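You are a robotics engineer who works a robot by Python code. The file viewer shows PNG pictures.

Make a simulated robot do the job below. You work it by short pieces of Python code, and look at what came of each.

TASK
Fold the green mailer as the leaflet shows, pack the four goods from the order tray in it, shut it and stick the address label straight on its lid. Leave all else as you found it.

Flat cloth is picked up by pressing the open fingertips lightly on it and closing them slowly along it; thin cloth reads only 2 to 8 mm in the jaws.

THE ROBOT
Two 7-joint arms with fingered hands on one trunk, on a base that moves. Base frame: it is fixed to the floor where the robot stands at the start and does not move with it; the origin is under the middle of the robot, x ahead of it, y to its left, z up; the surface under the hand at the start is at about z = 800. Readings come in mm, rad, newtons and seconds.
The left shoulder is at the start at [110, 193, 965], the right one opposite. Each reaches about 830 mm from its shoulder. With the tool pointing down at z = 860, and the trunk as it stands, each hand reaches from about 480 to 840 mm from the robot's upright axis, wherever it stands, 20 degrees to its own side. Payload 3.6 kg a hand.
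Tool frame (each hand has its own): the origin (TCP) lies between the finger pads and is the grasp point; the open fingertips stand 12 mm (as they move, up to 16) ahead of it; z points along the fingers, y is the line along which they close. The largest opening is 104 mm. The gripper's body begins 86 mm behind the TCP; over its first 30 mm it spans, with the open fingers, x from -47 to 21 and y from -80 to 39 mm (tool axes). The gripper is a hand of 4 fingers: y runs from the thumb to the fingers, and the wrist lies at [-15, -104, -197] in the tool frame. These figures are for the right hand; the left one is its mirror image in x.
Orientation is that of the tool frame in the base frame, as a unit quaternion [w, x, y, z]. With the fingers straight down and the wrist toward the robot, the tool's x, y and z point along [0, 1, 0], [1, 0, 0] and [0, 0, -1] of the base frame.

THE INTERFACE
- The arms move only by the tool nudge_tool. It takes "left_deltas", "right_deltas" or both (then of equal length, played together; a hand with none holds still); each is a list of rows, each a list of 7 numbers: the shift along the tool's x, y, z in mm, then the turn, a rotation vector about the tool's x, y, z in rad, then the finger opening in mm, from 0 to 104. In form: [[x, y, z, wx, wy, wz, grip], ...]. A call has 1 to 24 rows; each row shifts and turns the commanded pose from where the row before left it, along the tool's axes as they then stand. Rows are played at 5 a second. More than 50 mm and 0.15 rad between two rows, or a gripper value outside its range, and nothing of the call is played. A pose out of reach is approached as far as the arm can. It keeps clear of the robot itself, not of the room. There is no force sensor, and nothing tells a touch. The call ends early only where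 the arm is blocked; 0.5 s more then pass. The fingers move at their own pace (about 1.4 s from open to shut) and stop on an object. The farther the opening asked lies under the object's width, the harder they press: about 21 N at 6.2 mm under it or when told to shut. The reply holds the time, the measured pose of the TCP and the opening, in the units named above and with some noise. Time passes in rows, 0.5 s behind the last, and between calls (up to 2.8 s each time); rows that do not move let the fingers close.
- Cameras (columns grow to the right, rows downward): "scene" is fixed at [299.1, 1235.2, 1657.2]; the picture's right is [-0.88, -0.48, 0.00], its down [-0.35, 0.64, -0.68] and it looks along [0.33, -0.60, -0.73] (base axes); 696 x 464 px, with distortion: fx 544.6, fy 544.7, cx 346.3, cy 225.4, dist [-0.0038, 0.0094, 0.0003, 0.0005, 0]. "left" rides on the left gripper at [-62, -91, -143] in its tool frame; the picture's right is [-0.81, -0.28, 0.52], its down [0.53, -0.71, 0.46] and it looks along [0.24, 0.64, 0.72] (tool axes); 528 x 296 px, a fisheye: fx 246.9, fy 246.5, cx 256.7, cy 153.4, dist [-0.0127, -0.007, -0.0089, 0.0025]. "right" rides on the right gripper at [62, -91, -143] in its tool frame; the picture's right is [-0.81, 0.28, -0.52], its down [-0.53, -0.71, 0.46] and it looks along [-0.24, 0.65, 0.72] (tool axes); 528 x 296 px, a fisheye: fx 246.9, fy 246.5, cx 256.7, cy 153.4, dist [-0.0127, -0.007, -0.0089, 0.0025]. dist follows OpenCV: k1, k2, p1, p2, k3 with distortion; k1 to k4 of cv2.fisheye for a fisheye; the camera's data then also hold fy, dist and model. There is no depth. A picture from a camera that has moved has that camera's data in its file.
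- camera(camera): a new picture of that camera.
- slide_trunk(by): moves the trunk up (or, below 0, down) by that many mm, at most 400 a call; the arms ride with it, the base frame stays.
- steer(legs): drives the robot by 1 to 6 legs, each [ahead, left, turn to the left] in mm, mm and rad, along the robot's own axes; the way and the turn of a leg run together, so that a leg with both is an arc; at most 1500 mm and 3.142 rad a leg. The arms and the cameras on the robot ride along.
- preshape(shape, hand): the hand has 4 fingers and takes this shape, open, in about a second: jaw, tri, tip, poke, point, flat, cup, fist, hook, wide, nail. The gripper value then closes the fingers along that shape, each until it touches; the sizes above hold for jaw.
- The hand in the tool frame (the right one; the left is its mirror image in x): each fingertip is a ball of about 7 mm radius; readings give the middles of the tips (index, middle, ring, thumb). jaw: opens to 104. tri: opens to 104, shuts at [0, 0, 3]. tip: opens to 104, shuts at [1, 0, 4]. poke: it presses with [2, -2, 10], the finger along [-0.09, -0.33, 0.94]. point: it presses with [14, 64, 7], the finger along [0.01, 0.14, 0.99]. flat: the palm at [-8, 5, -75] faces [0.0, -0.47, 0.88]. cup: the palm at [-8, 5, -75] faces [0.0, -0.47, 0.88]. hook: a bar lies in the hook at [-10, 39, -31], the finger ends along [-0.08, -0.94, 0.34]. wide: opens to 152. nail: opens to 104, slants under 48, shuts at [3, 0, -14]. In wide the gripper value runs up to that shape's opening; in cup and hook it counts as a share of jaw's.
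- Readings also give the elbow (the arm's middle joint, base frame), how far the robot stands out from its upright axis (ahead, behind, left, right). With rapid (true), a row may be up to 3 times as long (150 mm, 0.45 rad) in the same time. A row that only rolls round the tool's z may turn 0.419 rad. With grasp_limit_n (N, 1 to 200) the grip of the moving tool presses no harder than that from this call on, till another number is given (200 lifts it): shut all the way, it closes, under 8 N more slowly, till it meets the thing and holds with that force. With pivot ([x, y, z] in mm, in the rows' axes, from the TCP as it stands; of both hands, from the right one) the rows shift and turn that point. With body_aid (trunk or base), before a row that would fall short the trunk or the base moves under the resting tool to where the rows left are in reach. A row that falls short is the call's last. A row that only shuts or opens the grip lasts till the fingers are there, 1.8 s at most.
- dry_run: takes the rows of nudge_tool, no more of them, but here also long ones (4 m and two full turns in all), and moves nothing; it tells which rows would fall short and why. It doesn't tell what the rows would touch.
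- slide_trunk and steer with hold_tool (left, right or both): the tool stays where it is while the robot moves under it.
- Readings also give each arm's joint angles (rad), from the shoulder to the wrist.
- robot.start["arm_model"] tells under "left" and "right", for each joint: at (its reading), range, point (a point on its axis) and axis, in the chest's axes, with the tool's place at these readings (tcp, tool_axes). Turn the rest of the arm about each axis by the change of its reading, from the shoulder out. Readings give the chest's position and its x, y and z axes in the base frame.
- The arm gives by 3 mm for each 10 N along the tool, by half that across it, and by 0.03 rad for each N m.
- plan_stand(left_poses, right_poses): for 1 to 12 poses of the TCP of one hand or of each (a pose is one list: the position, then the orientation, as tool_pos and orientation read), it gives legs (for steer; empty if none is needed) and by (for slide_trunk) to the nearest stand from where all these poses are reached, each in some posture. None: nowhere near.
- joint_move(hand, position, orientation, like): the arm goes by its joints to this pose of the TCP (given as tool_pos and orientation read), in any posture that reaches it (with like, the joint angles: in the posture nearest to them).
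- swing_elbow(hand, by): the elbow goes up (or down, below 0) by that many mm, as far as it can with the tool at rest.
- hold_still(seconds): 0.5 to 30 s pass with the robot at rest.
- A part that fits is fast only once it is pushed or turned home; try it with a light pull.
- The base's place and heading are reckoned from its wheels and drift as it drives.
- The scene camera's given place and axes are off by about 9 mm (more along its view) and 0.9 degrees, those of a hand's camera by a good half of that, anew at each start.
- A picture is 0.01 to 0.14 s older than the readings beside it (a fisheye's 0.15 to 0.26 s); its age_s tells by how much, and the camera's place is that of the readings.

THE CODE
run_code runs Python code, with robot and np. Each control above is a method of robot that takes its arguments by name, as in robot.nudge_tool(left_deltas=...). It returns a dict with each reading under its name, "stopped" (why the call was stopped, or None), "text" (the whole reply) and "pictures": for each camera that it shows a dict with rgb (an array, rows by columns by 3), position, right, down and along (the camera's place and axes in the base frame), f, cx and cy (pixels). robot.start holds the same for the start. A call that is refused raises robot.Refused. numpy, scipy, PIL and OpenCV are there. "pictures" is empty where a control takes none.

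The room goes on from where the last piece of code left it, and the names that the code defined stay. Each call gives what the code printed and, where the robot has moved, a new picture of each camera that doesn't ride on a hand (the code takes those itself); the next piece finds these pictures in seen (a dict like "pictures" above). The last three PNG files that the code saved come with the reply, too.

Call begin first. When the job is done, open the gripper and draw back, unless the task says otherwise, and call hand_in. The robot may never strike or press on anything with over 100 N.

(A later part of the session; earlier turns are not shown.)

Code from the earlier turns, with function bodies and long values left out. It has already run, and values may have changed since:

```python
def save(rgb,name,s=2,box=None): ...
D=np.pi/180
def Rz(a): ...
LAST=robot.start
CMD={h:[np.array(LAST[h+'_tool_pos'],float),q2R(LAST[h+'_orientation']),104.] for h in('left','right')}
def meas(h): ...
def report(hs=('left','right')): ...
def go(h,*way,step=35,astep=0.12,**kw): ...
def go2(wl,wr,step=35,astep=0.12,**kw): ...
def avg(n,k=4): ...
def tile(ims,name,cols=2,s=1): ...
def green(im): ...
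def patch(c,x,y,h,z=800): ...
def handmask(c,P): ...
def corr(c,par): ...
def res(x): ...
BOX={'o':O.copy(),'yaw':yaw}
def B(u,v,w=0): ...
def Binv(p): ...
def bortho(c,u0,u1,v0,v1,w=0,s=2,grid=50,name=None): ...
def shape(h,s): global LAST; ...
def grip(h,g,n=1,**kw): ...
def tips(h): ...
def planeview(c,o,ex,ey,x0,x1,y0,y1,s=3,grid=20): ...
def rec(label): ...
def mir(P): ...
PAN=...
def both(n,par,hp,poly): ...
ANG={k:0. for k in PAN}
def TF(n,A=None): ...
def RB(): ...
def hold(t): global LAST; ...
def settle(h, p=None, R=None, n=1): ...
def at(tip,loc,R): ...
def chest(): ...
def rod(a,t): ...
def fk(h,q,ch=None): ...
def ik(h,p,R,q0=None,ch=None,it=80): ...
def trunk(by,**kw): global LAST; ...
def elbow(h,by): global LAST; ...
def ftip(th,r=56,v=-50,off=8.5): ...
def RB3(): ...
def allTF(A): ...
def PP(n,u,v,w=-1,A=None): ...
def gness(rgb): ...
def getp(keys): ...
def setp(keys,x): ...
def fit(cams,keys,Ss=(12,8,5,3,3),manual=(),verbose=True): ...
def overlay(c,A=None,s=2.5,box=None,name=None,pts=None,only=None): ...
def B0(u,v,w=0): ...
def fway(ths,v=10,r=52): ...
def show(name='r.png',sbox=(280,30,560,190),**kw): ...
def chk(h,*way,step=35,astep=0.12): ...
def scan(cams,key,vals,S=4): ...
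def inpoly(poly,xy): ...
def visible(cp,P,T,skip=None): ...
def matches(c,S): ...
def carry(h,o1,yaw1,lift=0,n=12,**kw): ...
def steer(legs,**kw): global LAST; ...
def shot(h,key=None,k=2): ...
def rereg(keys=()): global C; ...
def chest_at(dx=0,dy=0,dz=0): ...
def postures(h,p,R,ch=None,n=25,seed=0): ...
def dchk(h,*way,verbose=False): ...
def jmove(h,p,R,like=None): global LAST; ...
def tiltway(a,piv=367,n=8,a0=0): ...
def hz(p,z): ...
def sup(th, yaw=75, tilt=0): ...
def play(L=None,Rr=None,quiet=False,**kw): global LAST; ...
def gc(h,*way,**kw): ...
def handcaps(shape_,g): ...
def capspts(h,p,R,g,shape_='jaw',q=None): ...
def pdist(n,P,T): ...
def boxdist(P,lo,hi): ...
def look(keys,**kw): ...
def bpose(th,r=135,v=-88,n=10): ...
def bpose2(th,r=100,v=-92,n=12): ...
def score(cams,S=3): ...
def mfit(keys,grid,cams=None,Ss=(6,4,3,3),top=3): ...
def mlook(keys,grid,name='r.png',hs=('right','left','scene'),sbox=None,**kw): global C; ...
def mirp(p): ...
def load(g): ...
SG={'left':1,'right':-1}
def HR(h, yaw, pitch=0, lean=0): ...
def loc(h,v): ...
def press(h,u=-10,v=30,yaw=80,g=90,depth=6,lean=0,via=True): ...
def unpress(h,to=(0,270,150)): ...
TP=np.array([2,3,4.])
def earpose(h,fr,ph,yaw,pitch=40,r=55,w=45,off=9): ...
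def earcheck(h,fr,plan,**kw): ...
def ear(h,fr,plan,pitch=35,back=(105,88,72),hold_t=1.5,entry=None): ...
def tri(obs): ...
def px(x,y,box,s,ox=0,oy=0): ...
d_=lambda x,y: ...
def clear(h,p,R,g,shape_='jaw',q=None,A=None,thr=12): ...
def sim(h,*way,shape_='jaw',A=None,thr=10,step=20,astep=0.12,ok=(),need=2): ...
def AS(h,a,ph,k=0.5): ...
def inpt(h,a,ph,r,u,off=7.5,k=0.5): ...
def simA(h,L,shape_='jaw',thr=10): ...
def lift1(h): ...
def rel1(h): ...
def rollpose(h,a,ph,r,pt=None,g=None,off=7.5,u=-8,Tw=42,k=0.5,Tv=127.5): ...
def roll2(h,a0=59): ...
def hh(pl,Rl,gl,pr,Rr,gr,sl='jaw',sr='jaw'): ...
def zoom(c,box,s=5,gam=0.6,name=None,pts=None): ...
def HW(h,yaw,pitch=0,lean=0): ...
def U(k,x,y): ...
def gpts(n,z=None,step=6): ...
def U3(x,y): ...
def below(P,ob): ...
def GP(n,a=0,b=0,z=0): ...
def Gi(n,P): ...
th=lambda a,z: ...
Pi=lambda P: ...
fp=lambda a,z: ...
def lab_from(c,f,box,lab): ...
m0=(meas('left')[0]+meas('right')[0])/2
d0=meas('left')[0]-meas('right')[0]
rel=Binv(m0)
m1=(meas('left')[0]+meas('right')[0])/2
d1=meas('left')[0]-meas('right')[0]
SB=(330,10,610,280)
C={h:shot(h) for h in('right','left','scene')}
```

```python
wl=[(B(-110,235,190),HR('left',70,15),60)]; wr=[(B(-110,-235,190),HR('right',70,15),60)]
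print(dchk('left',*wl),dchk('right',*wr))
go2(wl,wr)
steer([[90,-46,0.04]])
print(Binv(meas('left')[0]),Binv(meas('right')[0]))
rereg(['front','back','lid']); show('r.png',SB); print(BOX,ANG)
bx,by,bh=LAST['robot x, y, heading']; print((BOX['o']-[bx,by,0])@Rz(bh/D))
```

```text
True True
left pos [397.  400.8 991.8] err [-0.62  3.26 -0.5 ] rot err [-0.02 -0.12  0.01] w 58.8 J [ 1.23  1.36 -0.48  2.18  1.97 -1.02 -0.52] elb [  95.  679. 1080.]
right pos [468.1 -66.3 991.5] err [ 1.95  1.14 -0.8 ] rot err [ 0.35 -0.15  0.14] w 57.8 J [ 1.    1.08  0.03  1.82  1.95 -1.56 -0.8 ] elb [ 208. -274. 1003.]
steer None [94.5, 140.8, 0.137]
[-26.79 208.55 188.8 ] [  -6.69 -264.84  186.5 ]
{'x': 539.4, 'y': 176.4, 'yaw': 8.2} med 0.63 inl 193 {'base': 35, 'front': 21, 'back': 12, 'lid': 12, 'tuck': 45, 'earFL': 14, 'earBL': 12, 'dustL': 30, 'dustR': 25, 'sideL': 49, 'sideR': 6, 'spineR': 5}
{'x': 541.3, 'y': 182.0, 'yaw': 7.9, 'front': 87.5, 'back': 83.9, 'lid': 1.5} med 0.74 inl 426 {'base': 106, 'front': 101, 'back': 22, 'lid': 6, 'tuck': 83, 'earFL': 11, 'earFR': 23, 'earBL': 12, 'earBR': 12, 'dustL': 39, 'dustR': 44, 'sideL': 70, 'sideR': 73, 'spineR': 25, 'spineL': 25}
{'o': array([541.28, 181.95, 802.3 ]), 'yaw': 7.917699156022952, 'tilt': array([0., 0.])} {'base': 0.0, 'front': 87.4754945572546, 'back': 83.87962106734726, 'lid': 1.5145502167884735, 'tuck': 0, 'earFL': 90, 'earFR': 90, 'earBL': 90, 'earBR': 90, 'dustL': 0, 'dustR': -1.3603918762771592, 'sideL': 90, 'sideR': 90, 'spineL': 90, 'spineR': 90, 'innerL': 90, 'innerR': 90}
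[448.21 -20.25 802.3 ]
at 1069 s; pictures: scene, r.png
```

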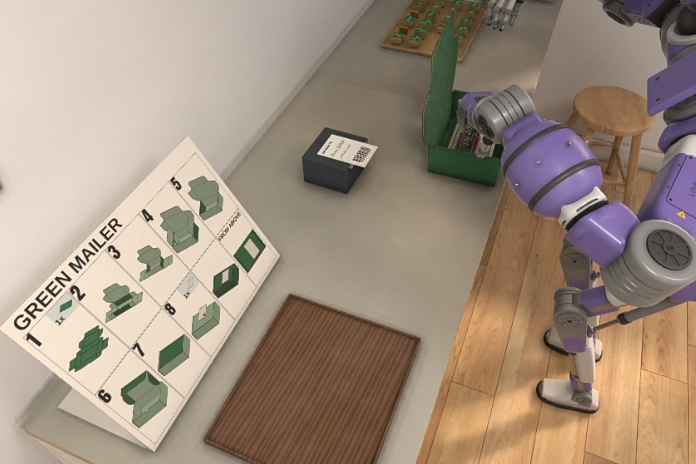

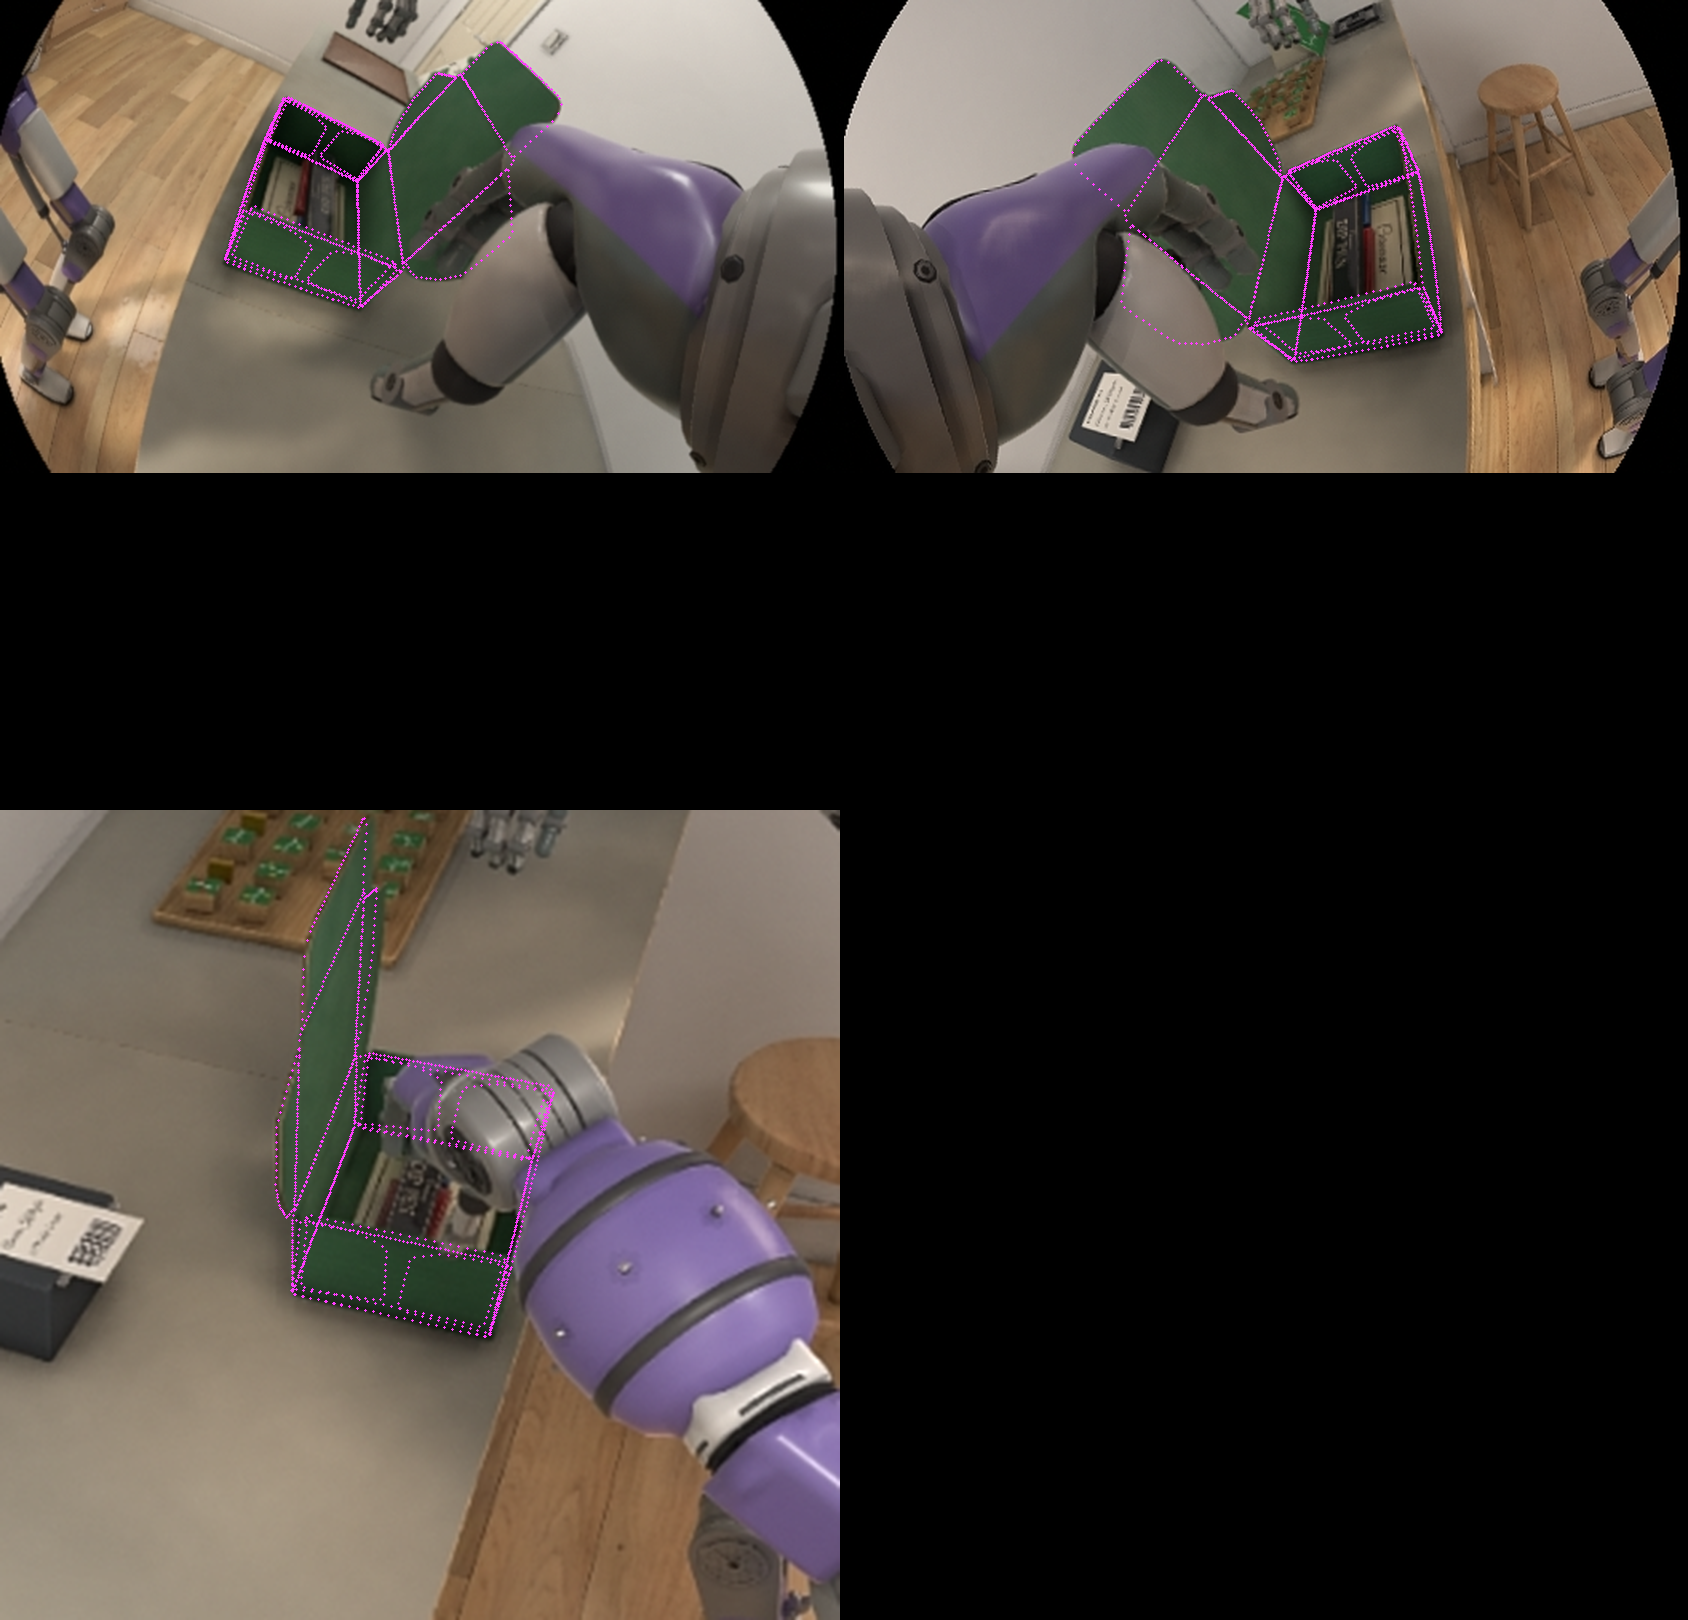

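```python
def wbox(P,lo,hi,yaw=0,o=(0,0,0)):
    Q=(P-np.array(o,float))@Rz(yaw); lo=np.array(lo,float); hi=np.array(hi,float)
    d=np.maximum(np.maximum(lo-Q,Q-hi),0); ins=np.minimum(np.maximum(lo-Q,Q-hi).max(1),0)
    return np.linalg.norm(d,axis=1)+ins
OBS={'table':((0,-2000,760),(600,2000,800),5.8,(425,293,0)),'disp':((725,340,800),(850,475,877),0,(0,0,0)),'label':((695,360,874),(820,452,879),0,(0,0,0)),'tray':((680,-600,800),(1000,-160,850),0,(0,0,0))}
def clear(h,p,R,g,shape_='jaw',q=None,A=None,thr=12):
    P,r,nm=capspts(h,p,R,g,shape_,q); T=allTF(A or ANG); out={}
    Ds={n:pdist(n,P,T)-r for n in PAN}
    for n,a in OBS.items(): Ds[n]=wbox(P,*a)-r
    for n,d in Ds.items():
        for part in set(nm[d<thr]): out[(n,str(part))]=int(round(d[nm==part].min()))
    return out
def dustpose(h,ph,yaw,pitch=50,r=50,ub=245,off=9,A=None):
    s=SG[h]; k='dust'+h[0].upper(); A=dict(A or ANG); A[k]=ph
    p=PP(k,ub,s*(108+r),-1-off,A); R=HR(h,yaw,pitch)
    return at(p,loc(h,TP),R),R,0,A
plan=[(-20,88),(30,85),(60,80),(90,72),(122,65)]
L=[dustpose('left',a,y) for a,y in plan]; L[0]=L[0][:3]+(ANG,)
simA('left',L,'tip')
Rh=HR('right',88,0)
wr=[(B(-40,-150,150),Rh,40),(B(-40,-116,120),Rh,40),(B(-40,-116,58),Rh,40)]
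sim('right',*wr,need=-9); print(dchk('right',*wr))
p0,R0=L[0][:2]
w0=[(B(0,260,190),R0,0),(p0+RB()[:,1]*70,R0,0),(p0,R0,0)]
sim('left',*w0,shape_='tip',need=-9); print(dchk('left',*w0,*[l[:3] for l in L]))
print(hh(*L[-1][:3],*wr[-1],sl='tip'))
```

```text
0 [120. 157. 164.] g 0 ik 0.0 {('dustL', 'f0'): 9}
1 [ 77. 161. 168.] g 0 ik 0.0 {('dustL', 't0'): -4, ('dustL', 'f0'): -4, ('dustL', 'tt'): 4}
2 [ 55. 146. 170.] g 0 ik 0.0 {('dustL', 't0'): -4, ('dustL', 'f0'): -1, ('dustL', 'tt'): 6}
3 [ 43. 122. 171.] g 0 ik 0.0 {('dustL', 't0'): -3, ('dustL', 'f0'): 2, ('dustL', 'tt'): 6}
4 [ 45.  95. 170.] g 0 ik 0.0 {('dustL', 't0'): -1, ('dustL', 'f0'): 5, ('dustL', 'tt'): 5}
right clear {}
True
left clear {('dustL', 'f0'): (9, 16)}
True
(165, 't0', 'palm')
at 1069 s; pictures: scene
```

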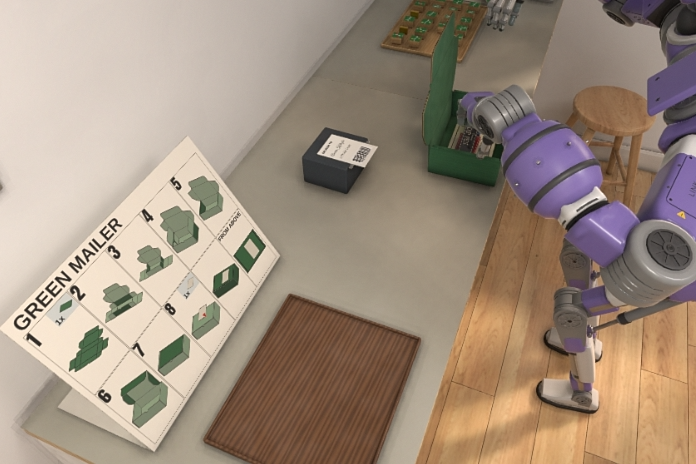

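```python
go('right',*wr[:2],quiet=True); settle('right'); go('right',wr[2],step=15)
shape('left','tip'); grip('left',0); hold(0.7)
p0,R0=dustpose('left',-20,88,38)[:2]
w0=[(B(0,260,190),R0,0),(p0+RB()[:,1]*70,R0,0),(p0,R0,0)]
sim('left',*w0,shape_='tip'); gc('left',*w0,quiet=True); settle('left'); report(['left'])
print(Binv(tips('right')),Binv(tips('left')))
C={h:shot(h) for h in('right','left','scene')}; show('r.png',SB)
```

```text
right pos [520.1  64.5 859.5] err [ 2.46  2.95 -0.8 ] rot err [0.23 0.01 0.04] w 40.2 J [ 1.1   0.82 -0.51  2.08  1.5  -1.5  -0.66] elb [ 362. -238.  951.]
left clear {('dustL', 'f0'): (9, 14)}
left pos [640.3 354.9 967.6] err [ 2.04  1.15 -0.23] rot err [-0.32 -0.01 -0.34] w 0.1 J [ 1.5   0.68 -0.61  1.19  2.17 -1.43 -1.25] elb [335. 552. 998.]
[[ -43.52  -86.77   52.61]
 [ -26.01  -86.77   53.31]
 [  -8.82  -87.47   56.82]
 [ -39.37 -141.15   54.59]] [[116.14 166.43 160.16]
 [129.79 193.66 205.86]
 [146.37 201.51 209.84]
 [126.85 155.93 167.92]]
at 1083 s; pictures: scene, r.png
```

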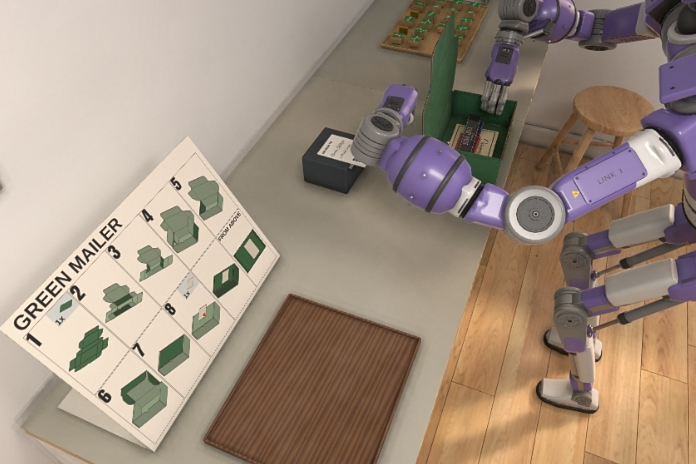

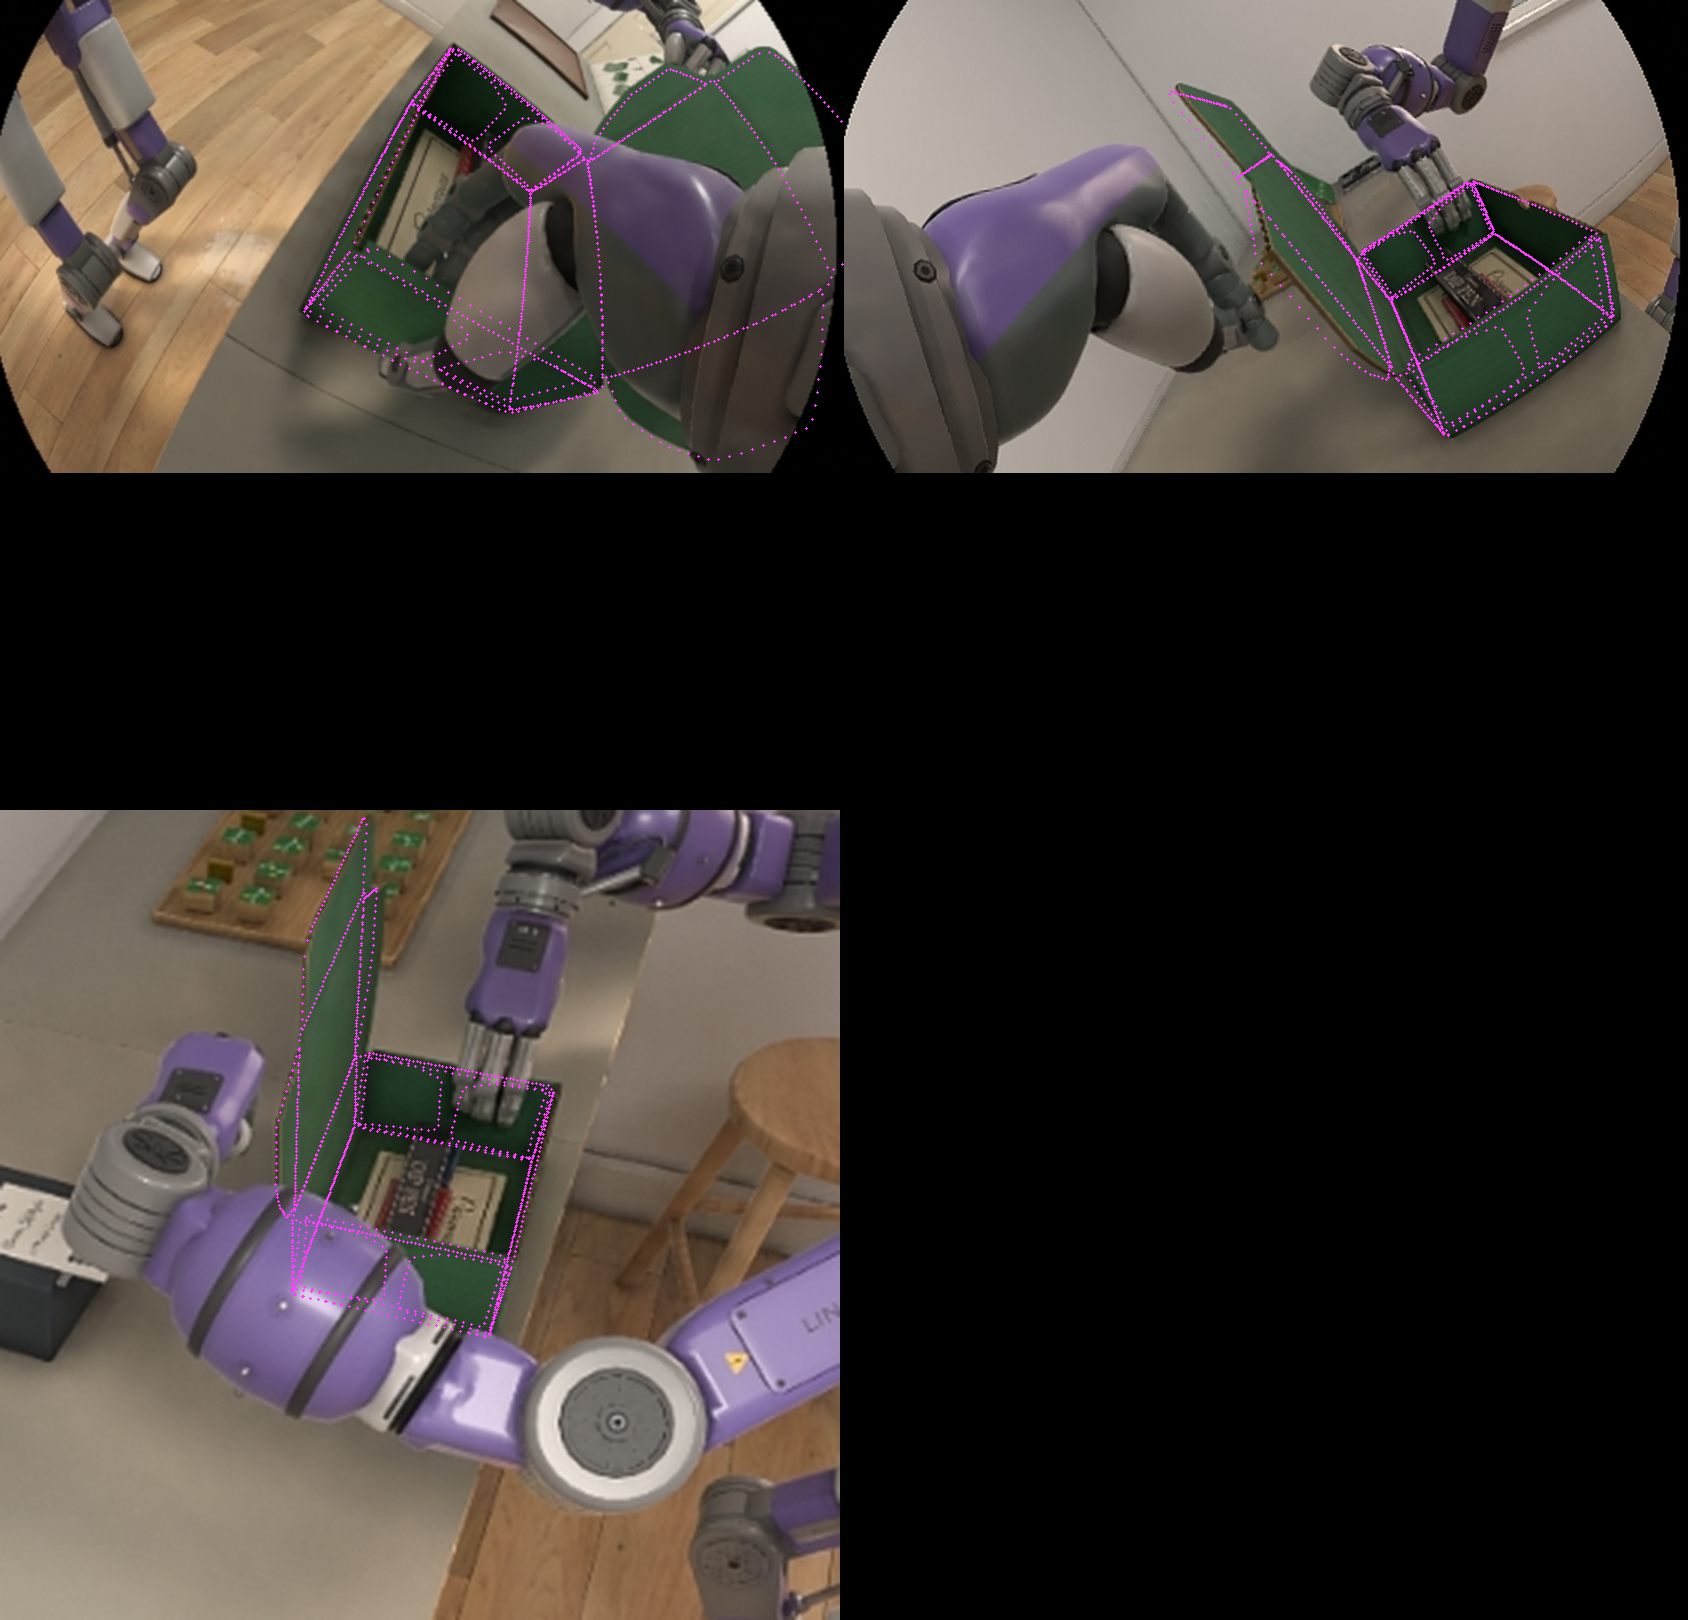

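```python
fit([C['left'],C['right']],['x','y','yaw','front','back','lid'])
go('right',(B(-40,-116.5,58),None),quiet=True)
grip('right',0,grasp_limit_n=12); hold(0.7); print(LAST['right_width'])
A0=dict(ANG); A0['back']=88; A0['lid']=3
yw=lambda t:np.interp(t,[a for a,b in plan],[b for a,b in plan])
go('left',*[dustpose('left',t,yw(t),38,A=A0)[:3] for t in (-10,0,10,20,30,40,50)],step=12,astep=0.08)
mlook(['x','y','yaw','back','lid','dustL'],{'dustL':np.arange(10,70,8),'lid':[0,5,10,15],'back':[86,90]})
```

```text
{'x': 539.5, 'y': 184.0, 'yaw': 8.4, 'front': 88.2, 'back': 87.8, 'lid': -2.4} med 0.61 inl 370 {'base': 61, 'front': 116, 'back': 14, 'lid': 23, 'tuck': 55, 'earFL': 18, 'earBL': 11, 'earBR': 11, 'dustL': 58, 'dustR': 39, 'sideL': 74, 'sideR': 43, 'spineL': 20, 'spineR': 16, 'earFR': 2}
6.9
left pos [567.7 345.9 970.7] err [4.37 4.59 0.72] rot err [-0.01  0.27 -0.45] w 0.1 J [ 1.23  0.94 -0.51  1.71  2.21 -1.13 -1.07] elb [252. 602. 988.]
{'x': 535.2, 'y': 181.3, 'yaw': 11.0, 'back': 89.4, 'lid': 8.9, 'dustL': 15.8} med 0.72 inl 397 {'base': 58, 'front': 163, 'back': 3, 'lid': 12, 'tuck': 54, 'earFL': 20, 'earFR': 9, 'earBR': 10, 'dustL': 60, 'dustR': 34, 'sideL': 77, 'sideR': 83, 'spineL': 21, 'innerR': 1, 'earBL': 11, 'spineR': 31}
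at 1090 s; pictures: scene, r.png
```

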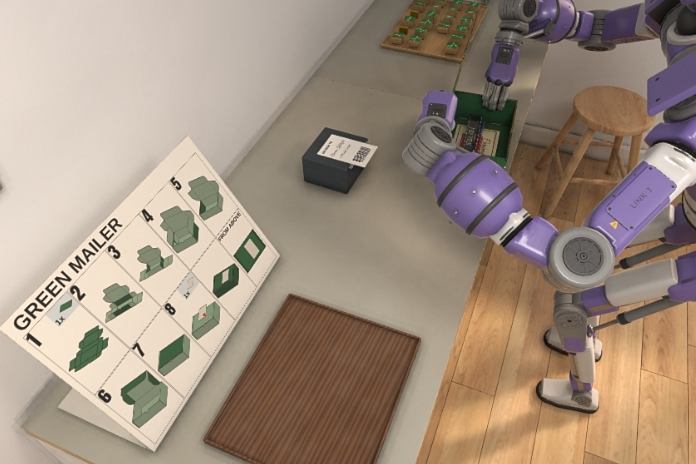

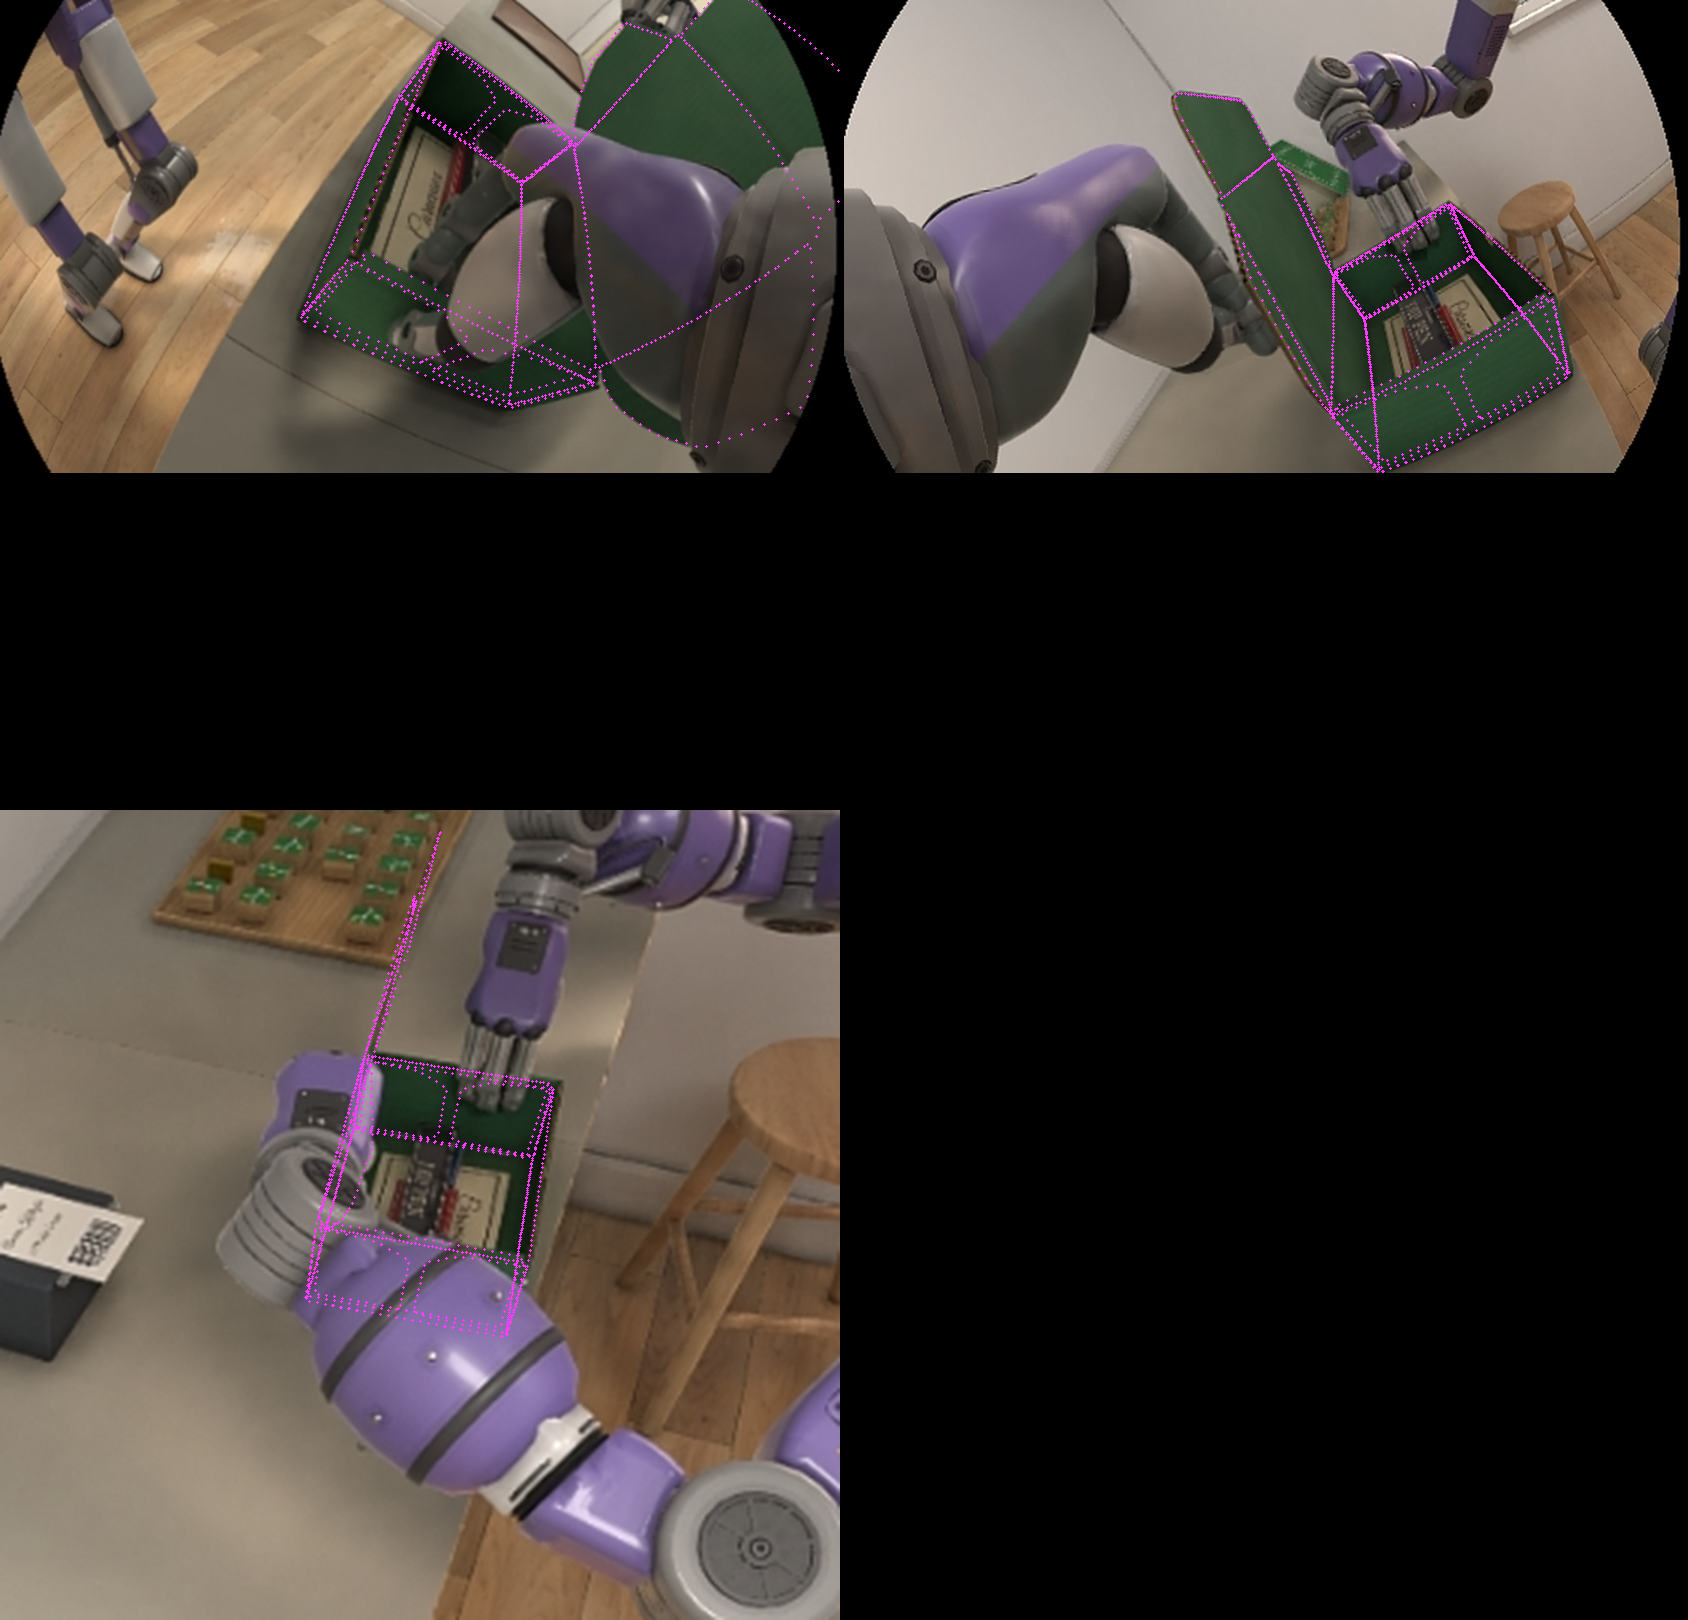

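```python
def inpanel(n,p,A=None):
    R,t=allTF(A or ANG)[n]; return (np.asarray(p)-t)@R
print(inpanel('dustL',tips('left')[[0,3]]))
def duststep(h,ph,lid,r=50,name='r.png',pitch=38):
    k='dust'+h[0].upper(); A=dict(ANG); A['lid']=lid; A['back']=90
    go(h,dustpose(h,ph,yw(ph),pitch,r=r,A=A)[:3],step=8,astep=0.06,quiet=True)
    mlook(['x','y','yaw','back','lid',k],{k:np.arange(ph-25,ph+16,8),'lid':lid+np.array([-8,-4,0,4,8])},name=name)
    print('tips in flap',inpanel(k,tips(h)[[0,3]]))
duststep('left',40,17,name='a.png')
duststep('left',60,17,name='r.png')
```

```text
[[243.15 165.19 -10.72]
 [252.86 149.1  -19.44]]
{'x': 528.4, 'y': 182.5, 'yaw': 14.2, 'back': 90.9, 'lid': 13.7, 'dustL': 14.6} med 0.89 inl 390 {'base': 59, 'front': 168, 'back': 4, 'lid': 21, 'tuck': 91, 'earFL': 22, 'earFR': 8, 'earBR': 6, 'dustL': 34, 'dustR': 68, 'sideL': 78, 'sideR': 79, 'spineL': 23, 'innerR': 1, 'earBL': 8, 'spineR': 25}
tips in flap [[237.26 161.69  -3.53]
 [240.2  153.49 -13.85]]
{'x': 520.7, 'y': 181.7, 'yaw': 17.7, 'back': 94.5, 'lid': 8.8, 'dustL': 32.7} med 0.99 inl 406 {'base': 93, 'front': 161, 'earFL': 21, 'earFR': 8, 'earBR': 15, 'dustL': 51, 'dustR': 69, 'sideL': 83, 'sideR': 87, 'spineL': 24, 'spineR': 21, 'innerR': 4, 'back': 50, 'lid': 14, 'tuck': 96, 'earBL': 11}
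tips in flap [[234.   162.96  -9.75]
 [242.65 144.59 -15.03]]
at 1094 s; pictures: scene, a.png, r.png
```

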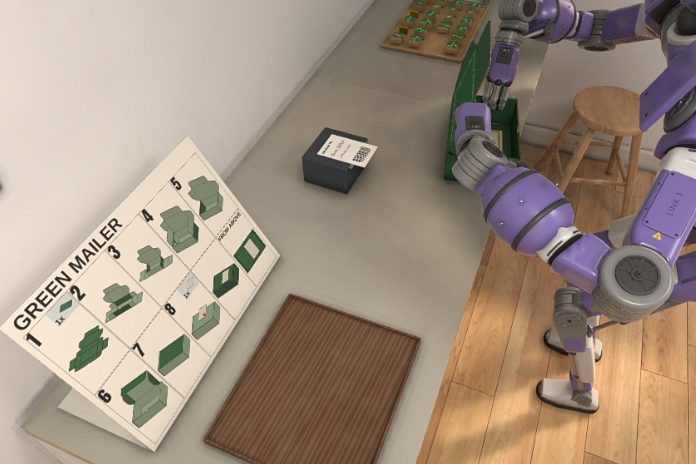

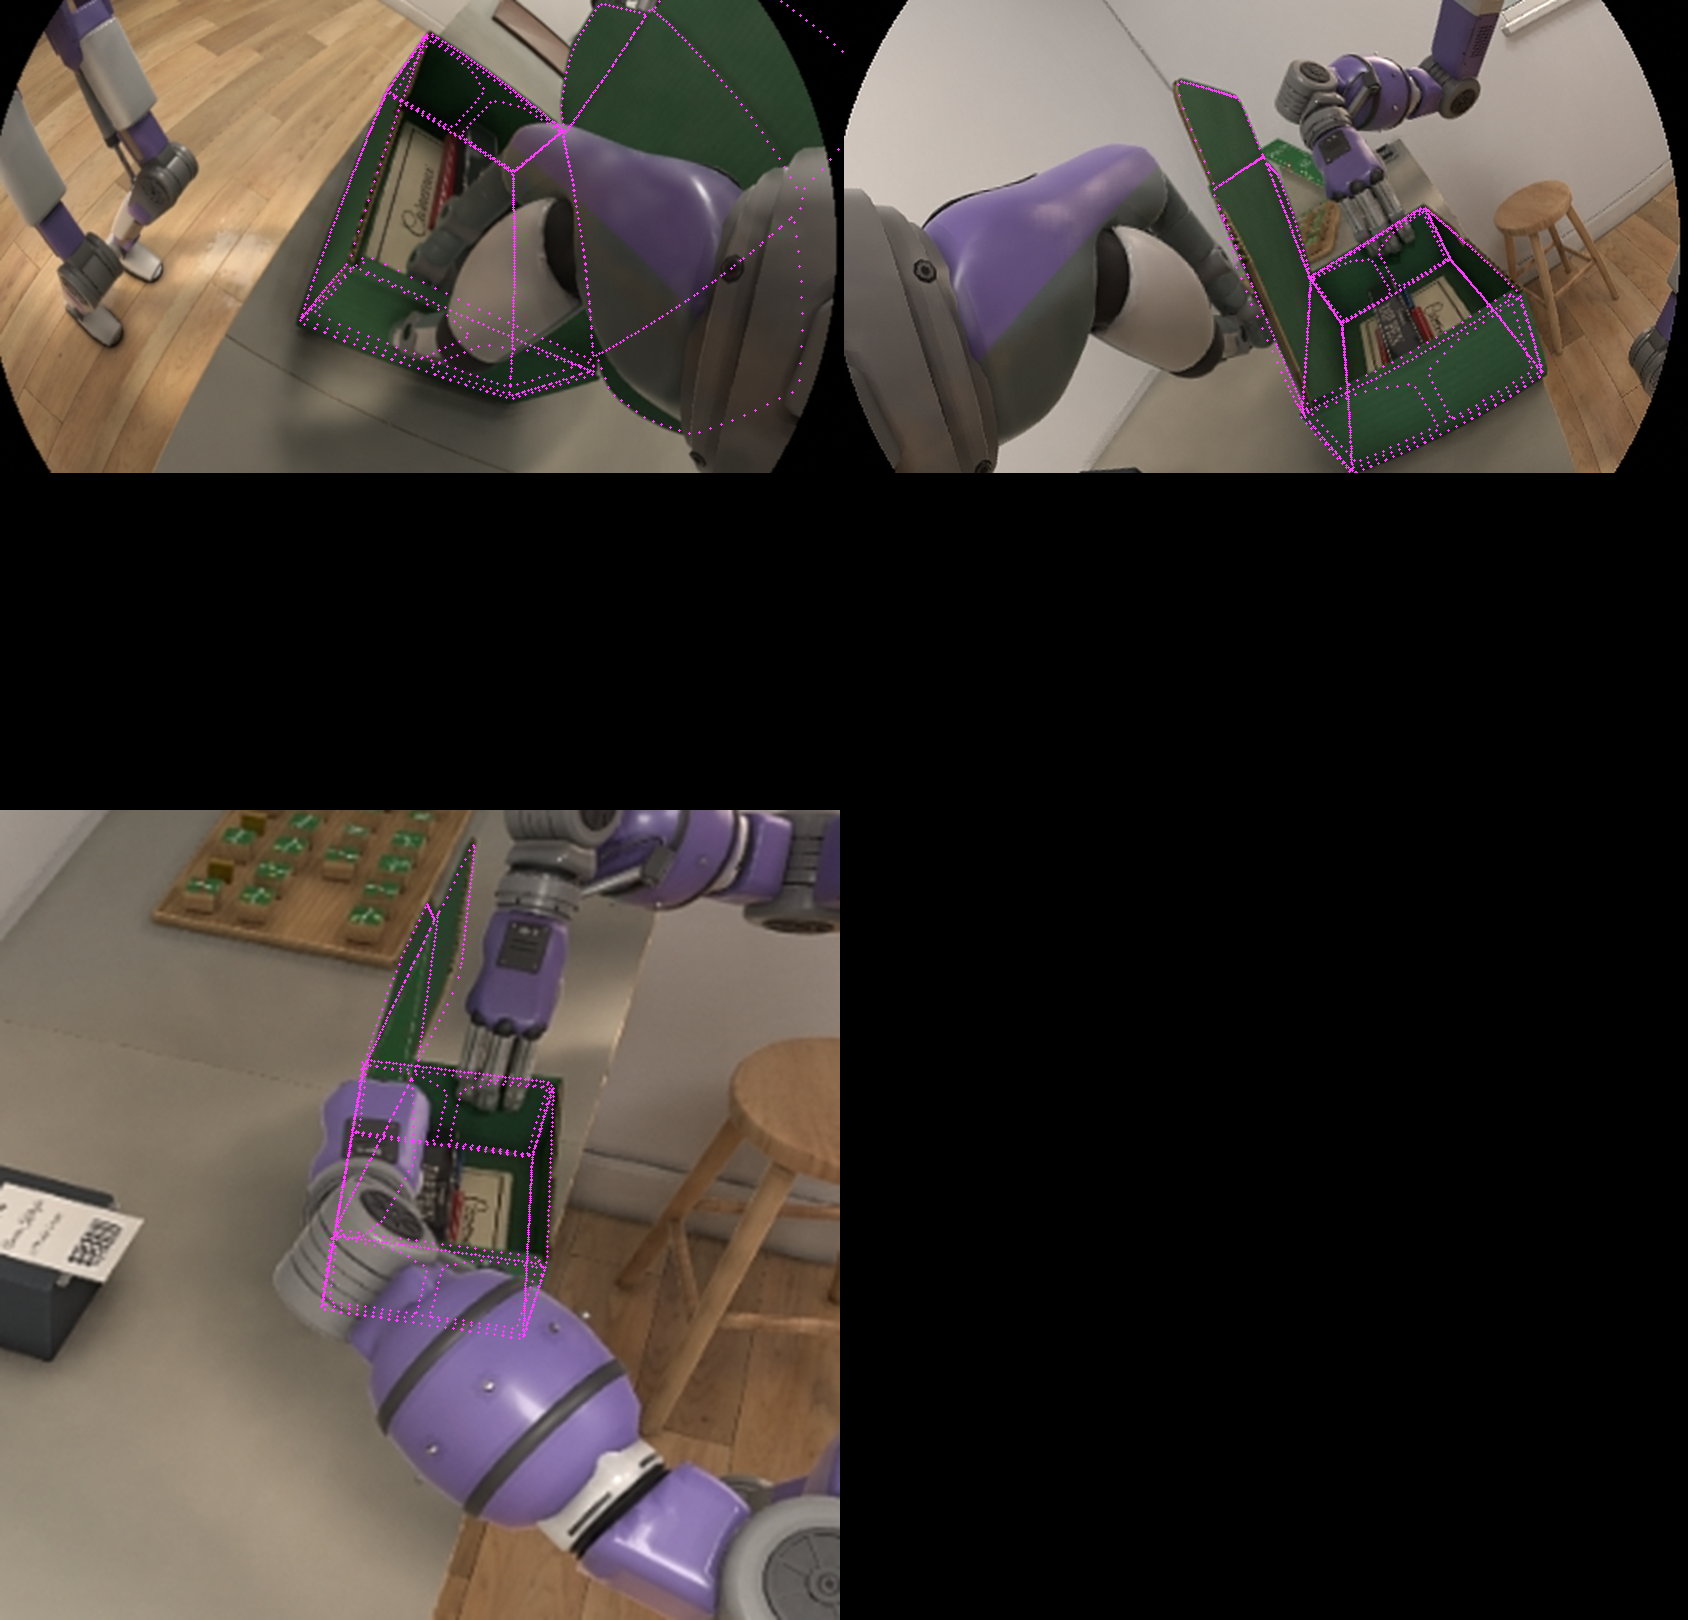

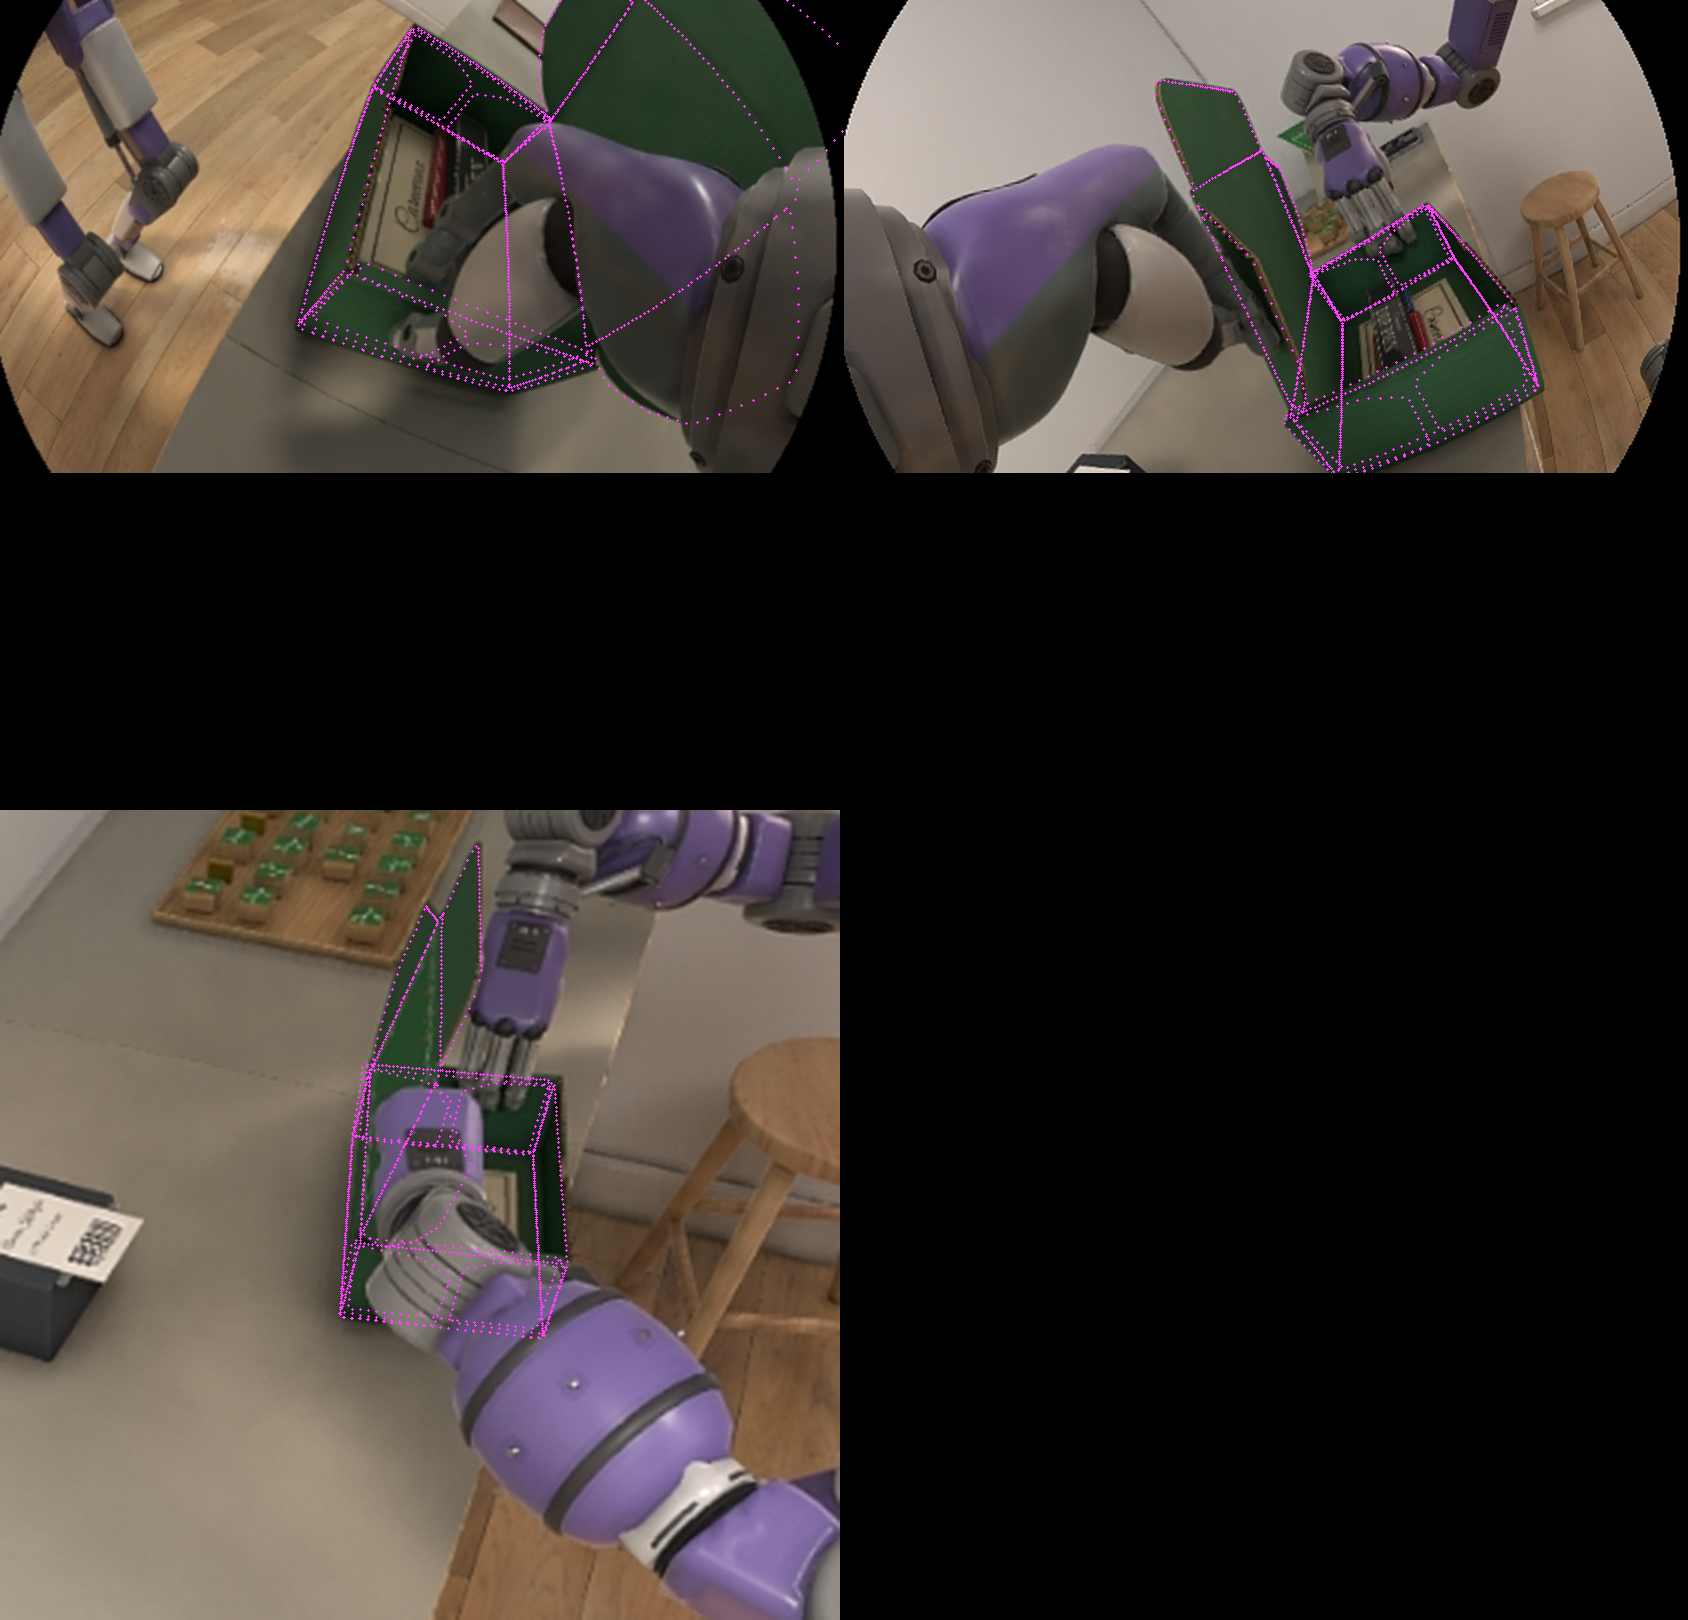

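```python
grip('right',0,grasp_limit_n=200); hold(0.6); print(LAST['right_width'],Binv(tips('right')))
def duststep(h,ph,lid,back=93,r=50,name='r.png',pitch=38,yaw=None):
    k='dust'+h[0].upper(); A=dict(ANG); A['lid']=lid; A['back']=back
    go(h,dustpose(h,ph,yw(ph) if yaw is None else yaw,pitch,r=r,A=A)[:3],step=8,astep=0.06,quiet=True)
    mlook(['x','y','yaw','back','lid',k],{k:np.arange(ph-25,ph+16,8),'lid':lid+np.array([-8,-4,0,4,8])},name=name)
    print('tips in flap',inpanel(k,tips(h)[[0,3]]))
mlook(['x','y','yaw','back','lid','dustL'],{'dustL':np.arange(25,60,8),'lid':[5,10,15]})
duststep('left',65,9,r=47,yaw=72)
```

```text
3.7 [[ -44.1  -105.29   53.92]
 [ -25.61 -105.09   51.94]
 [  -9.75 -104.8    55.55]
 [ -39.87 -122.95   53.65]]
{'x': 520.1, 'y': 183.3, 'yaw': 18.0, 'back': 94.5, 'lid': 8.6, 'dustL': 32.7} med 1.11 inl 380 {'base': 95, 'front': 165, 'earFL': 20, 'earFR': 7, 'earBR': 17, 'dustL': 51, 'dustR': 70, 'sideL': 83, 'sideR': 86, 'spineL': 24, 'spineR': 21, 'innerR': 3, 'back': 50, 'lid': 14, 'tuck': 95, 'earBL': 13}
{'x': 515.0, 'y': 181.0, 'yaw': 20.2, 'back': 94.4, 'lid': 6.5, 'dustL': 42.2} med 0.95 inl 406 {'base': 104, 'front': 146, 'back': 51, 'earFL': 20, 'earFR': 13, 'earBR': 14, 'dustL': 36, 'dustR': 63, 'sideL': 83, 'sideR': 92, 'spineL': 23, 'spineR': 22, 'innerR': 2, 'lid': 13, 'tuck': 97, 'earBL': 17}
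tips in flap [[238.95 163.16  -9.25]
 [246.12 142.57 -13.87]]
at 1097 s; pictures: scene, r.png
```

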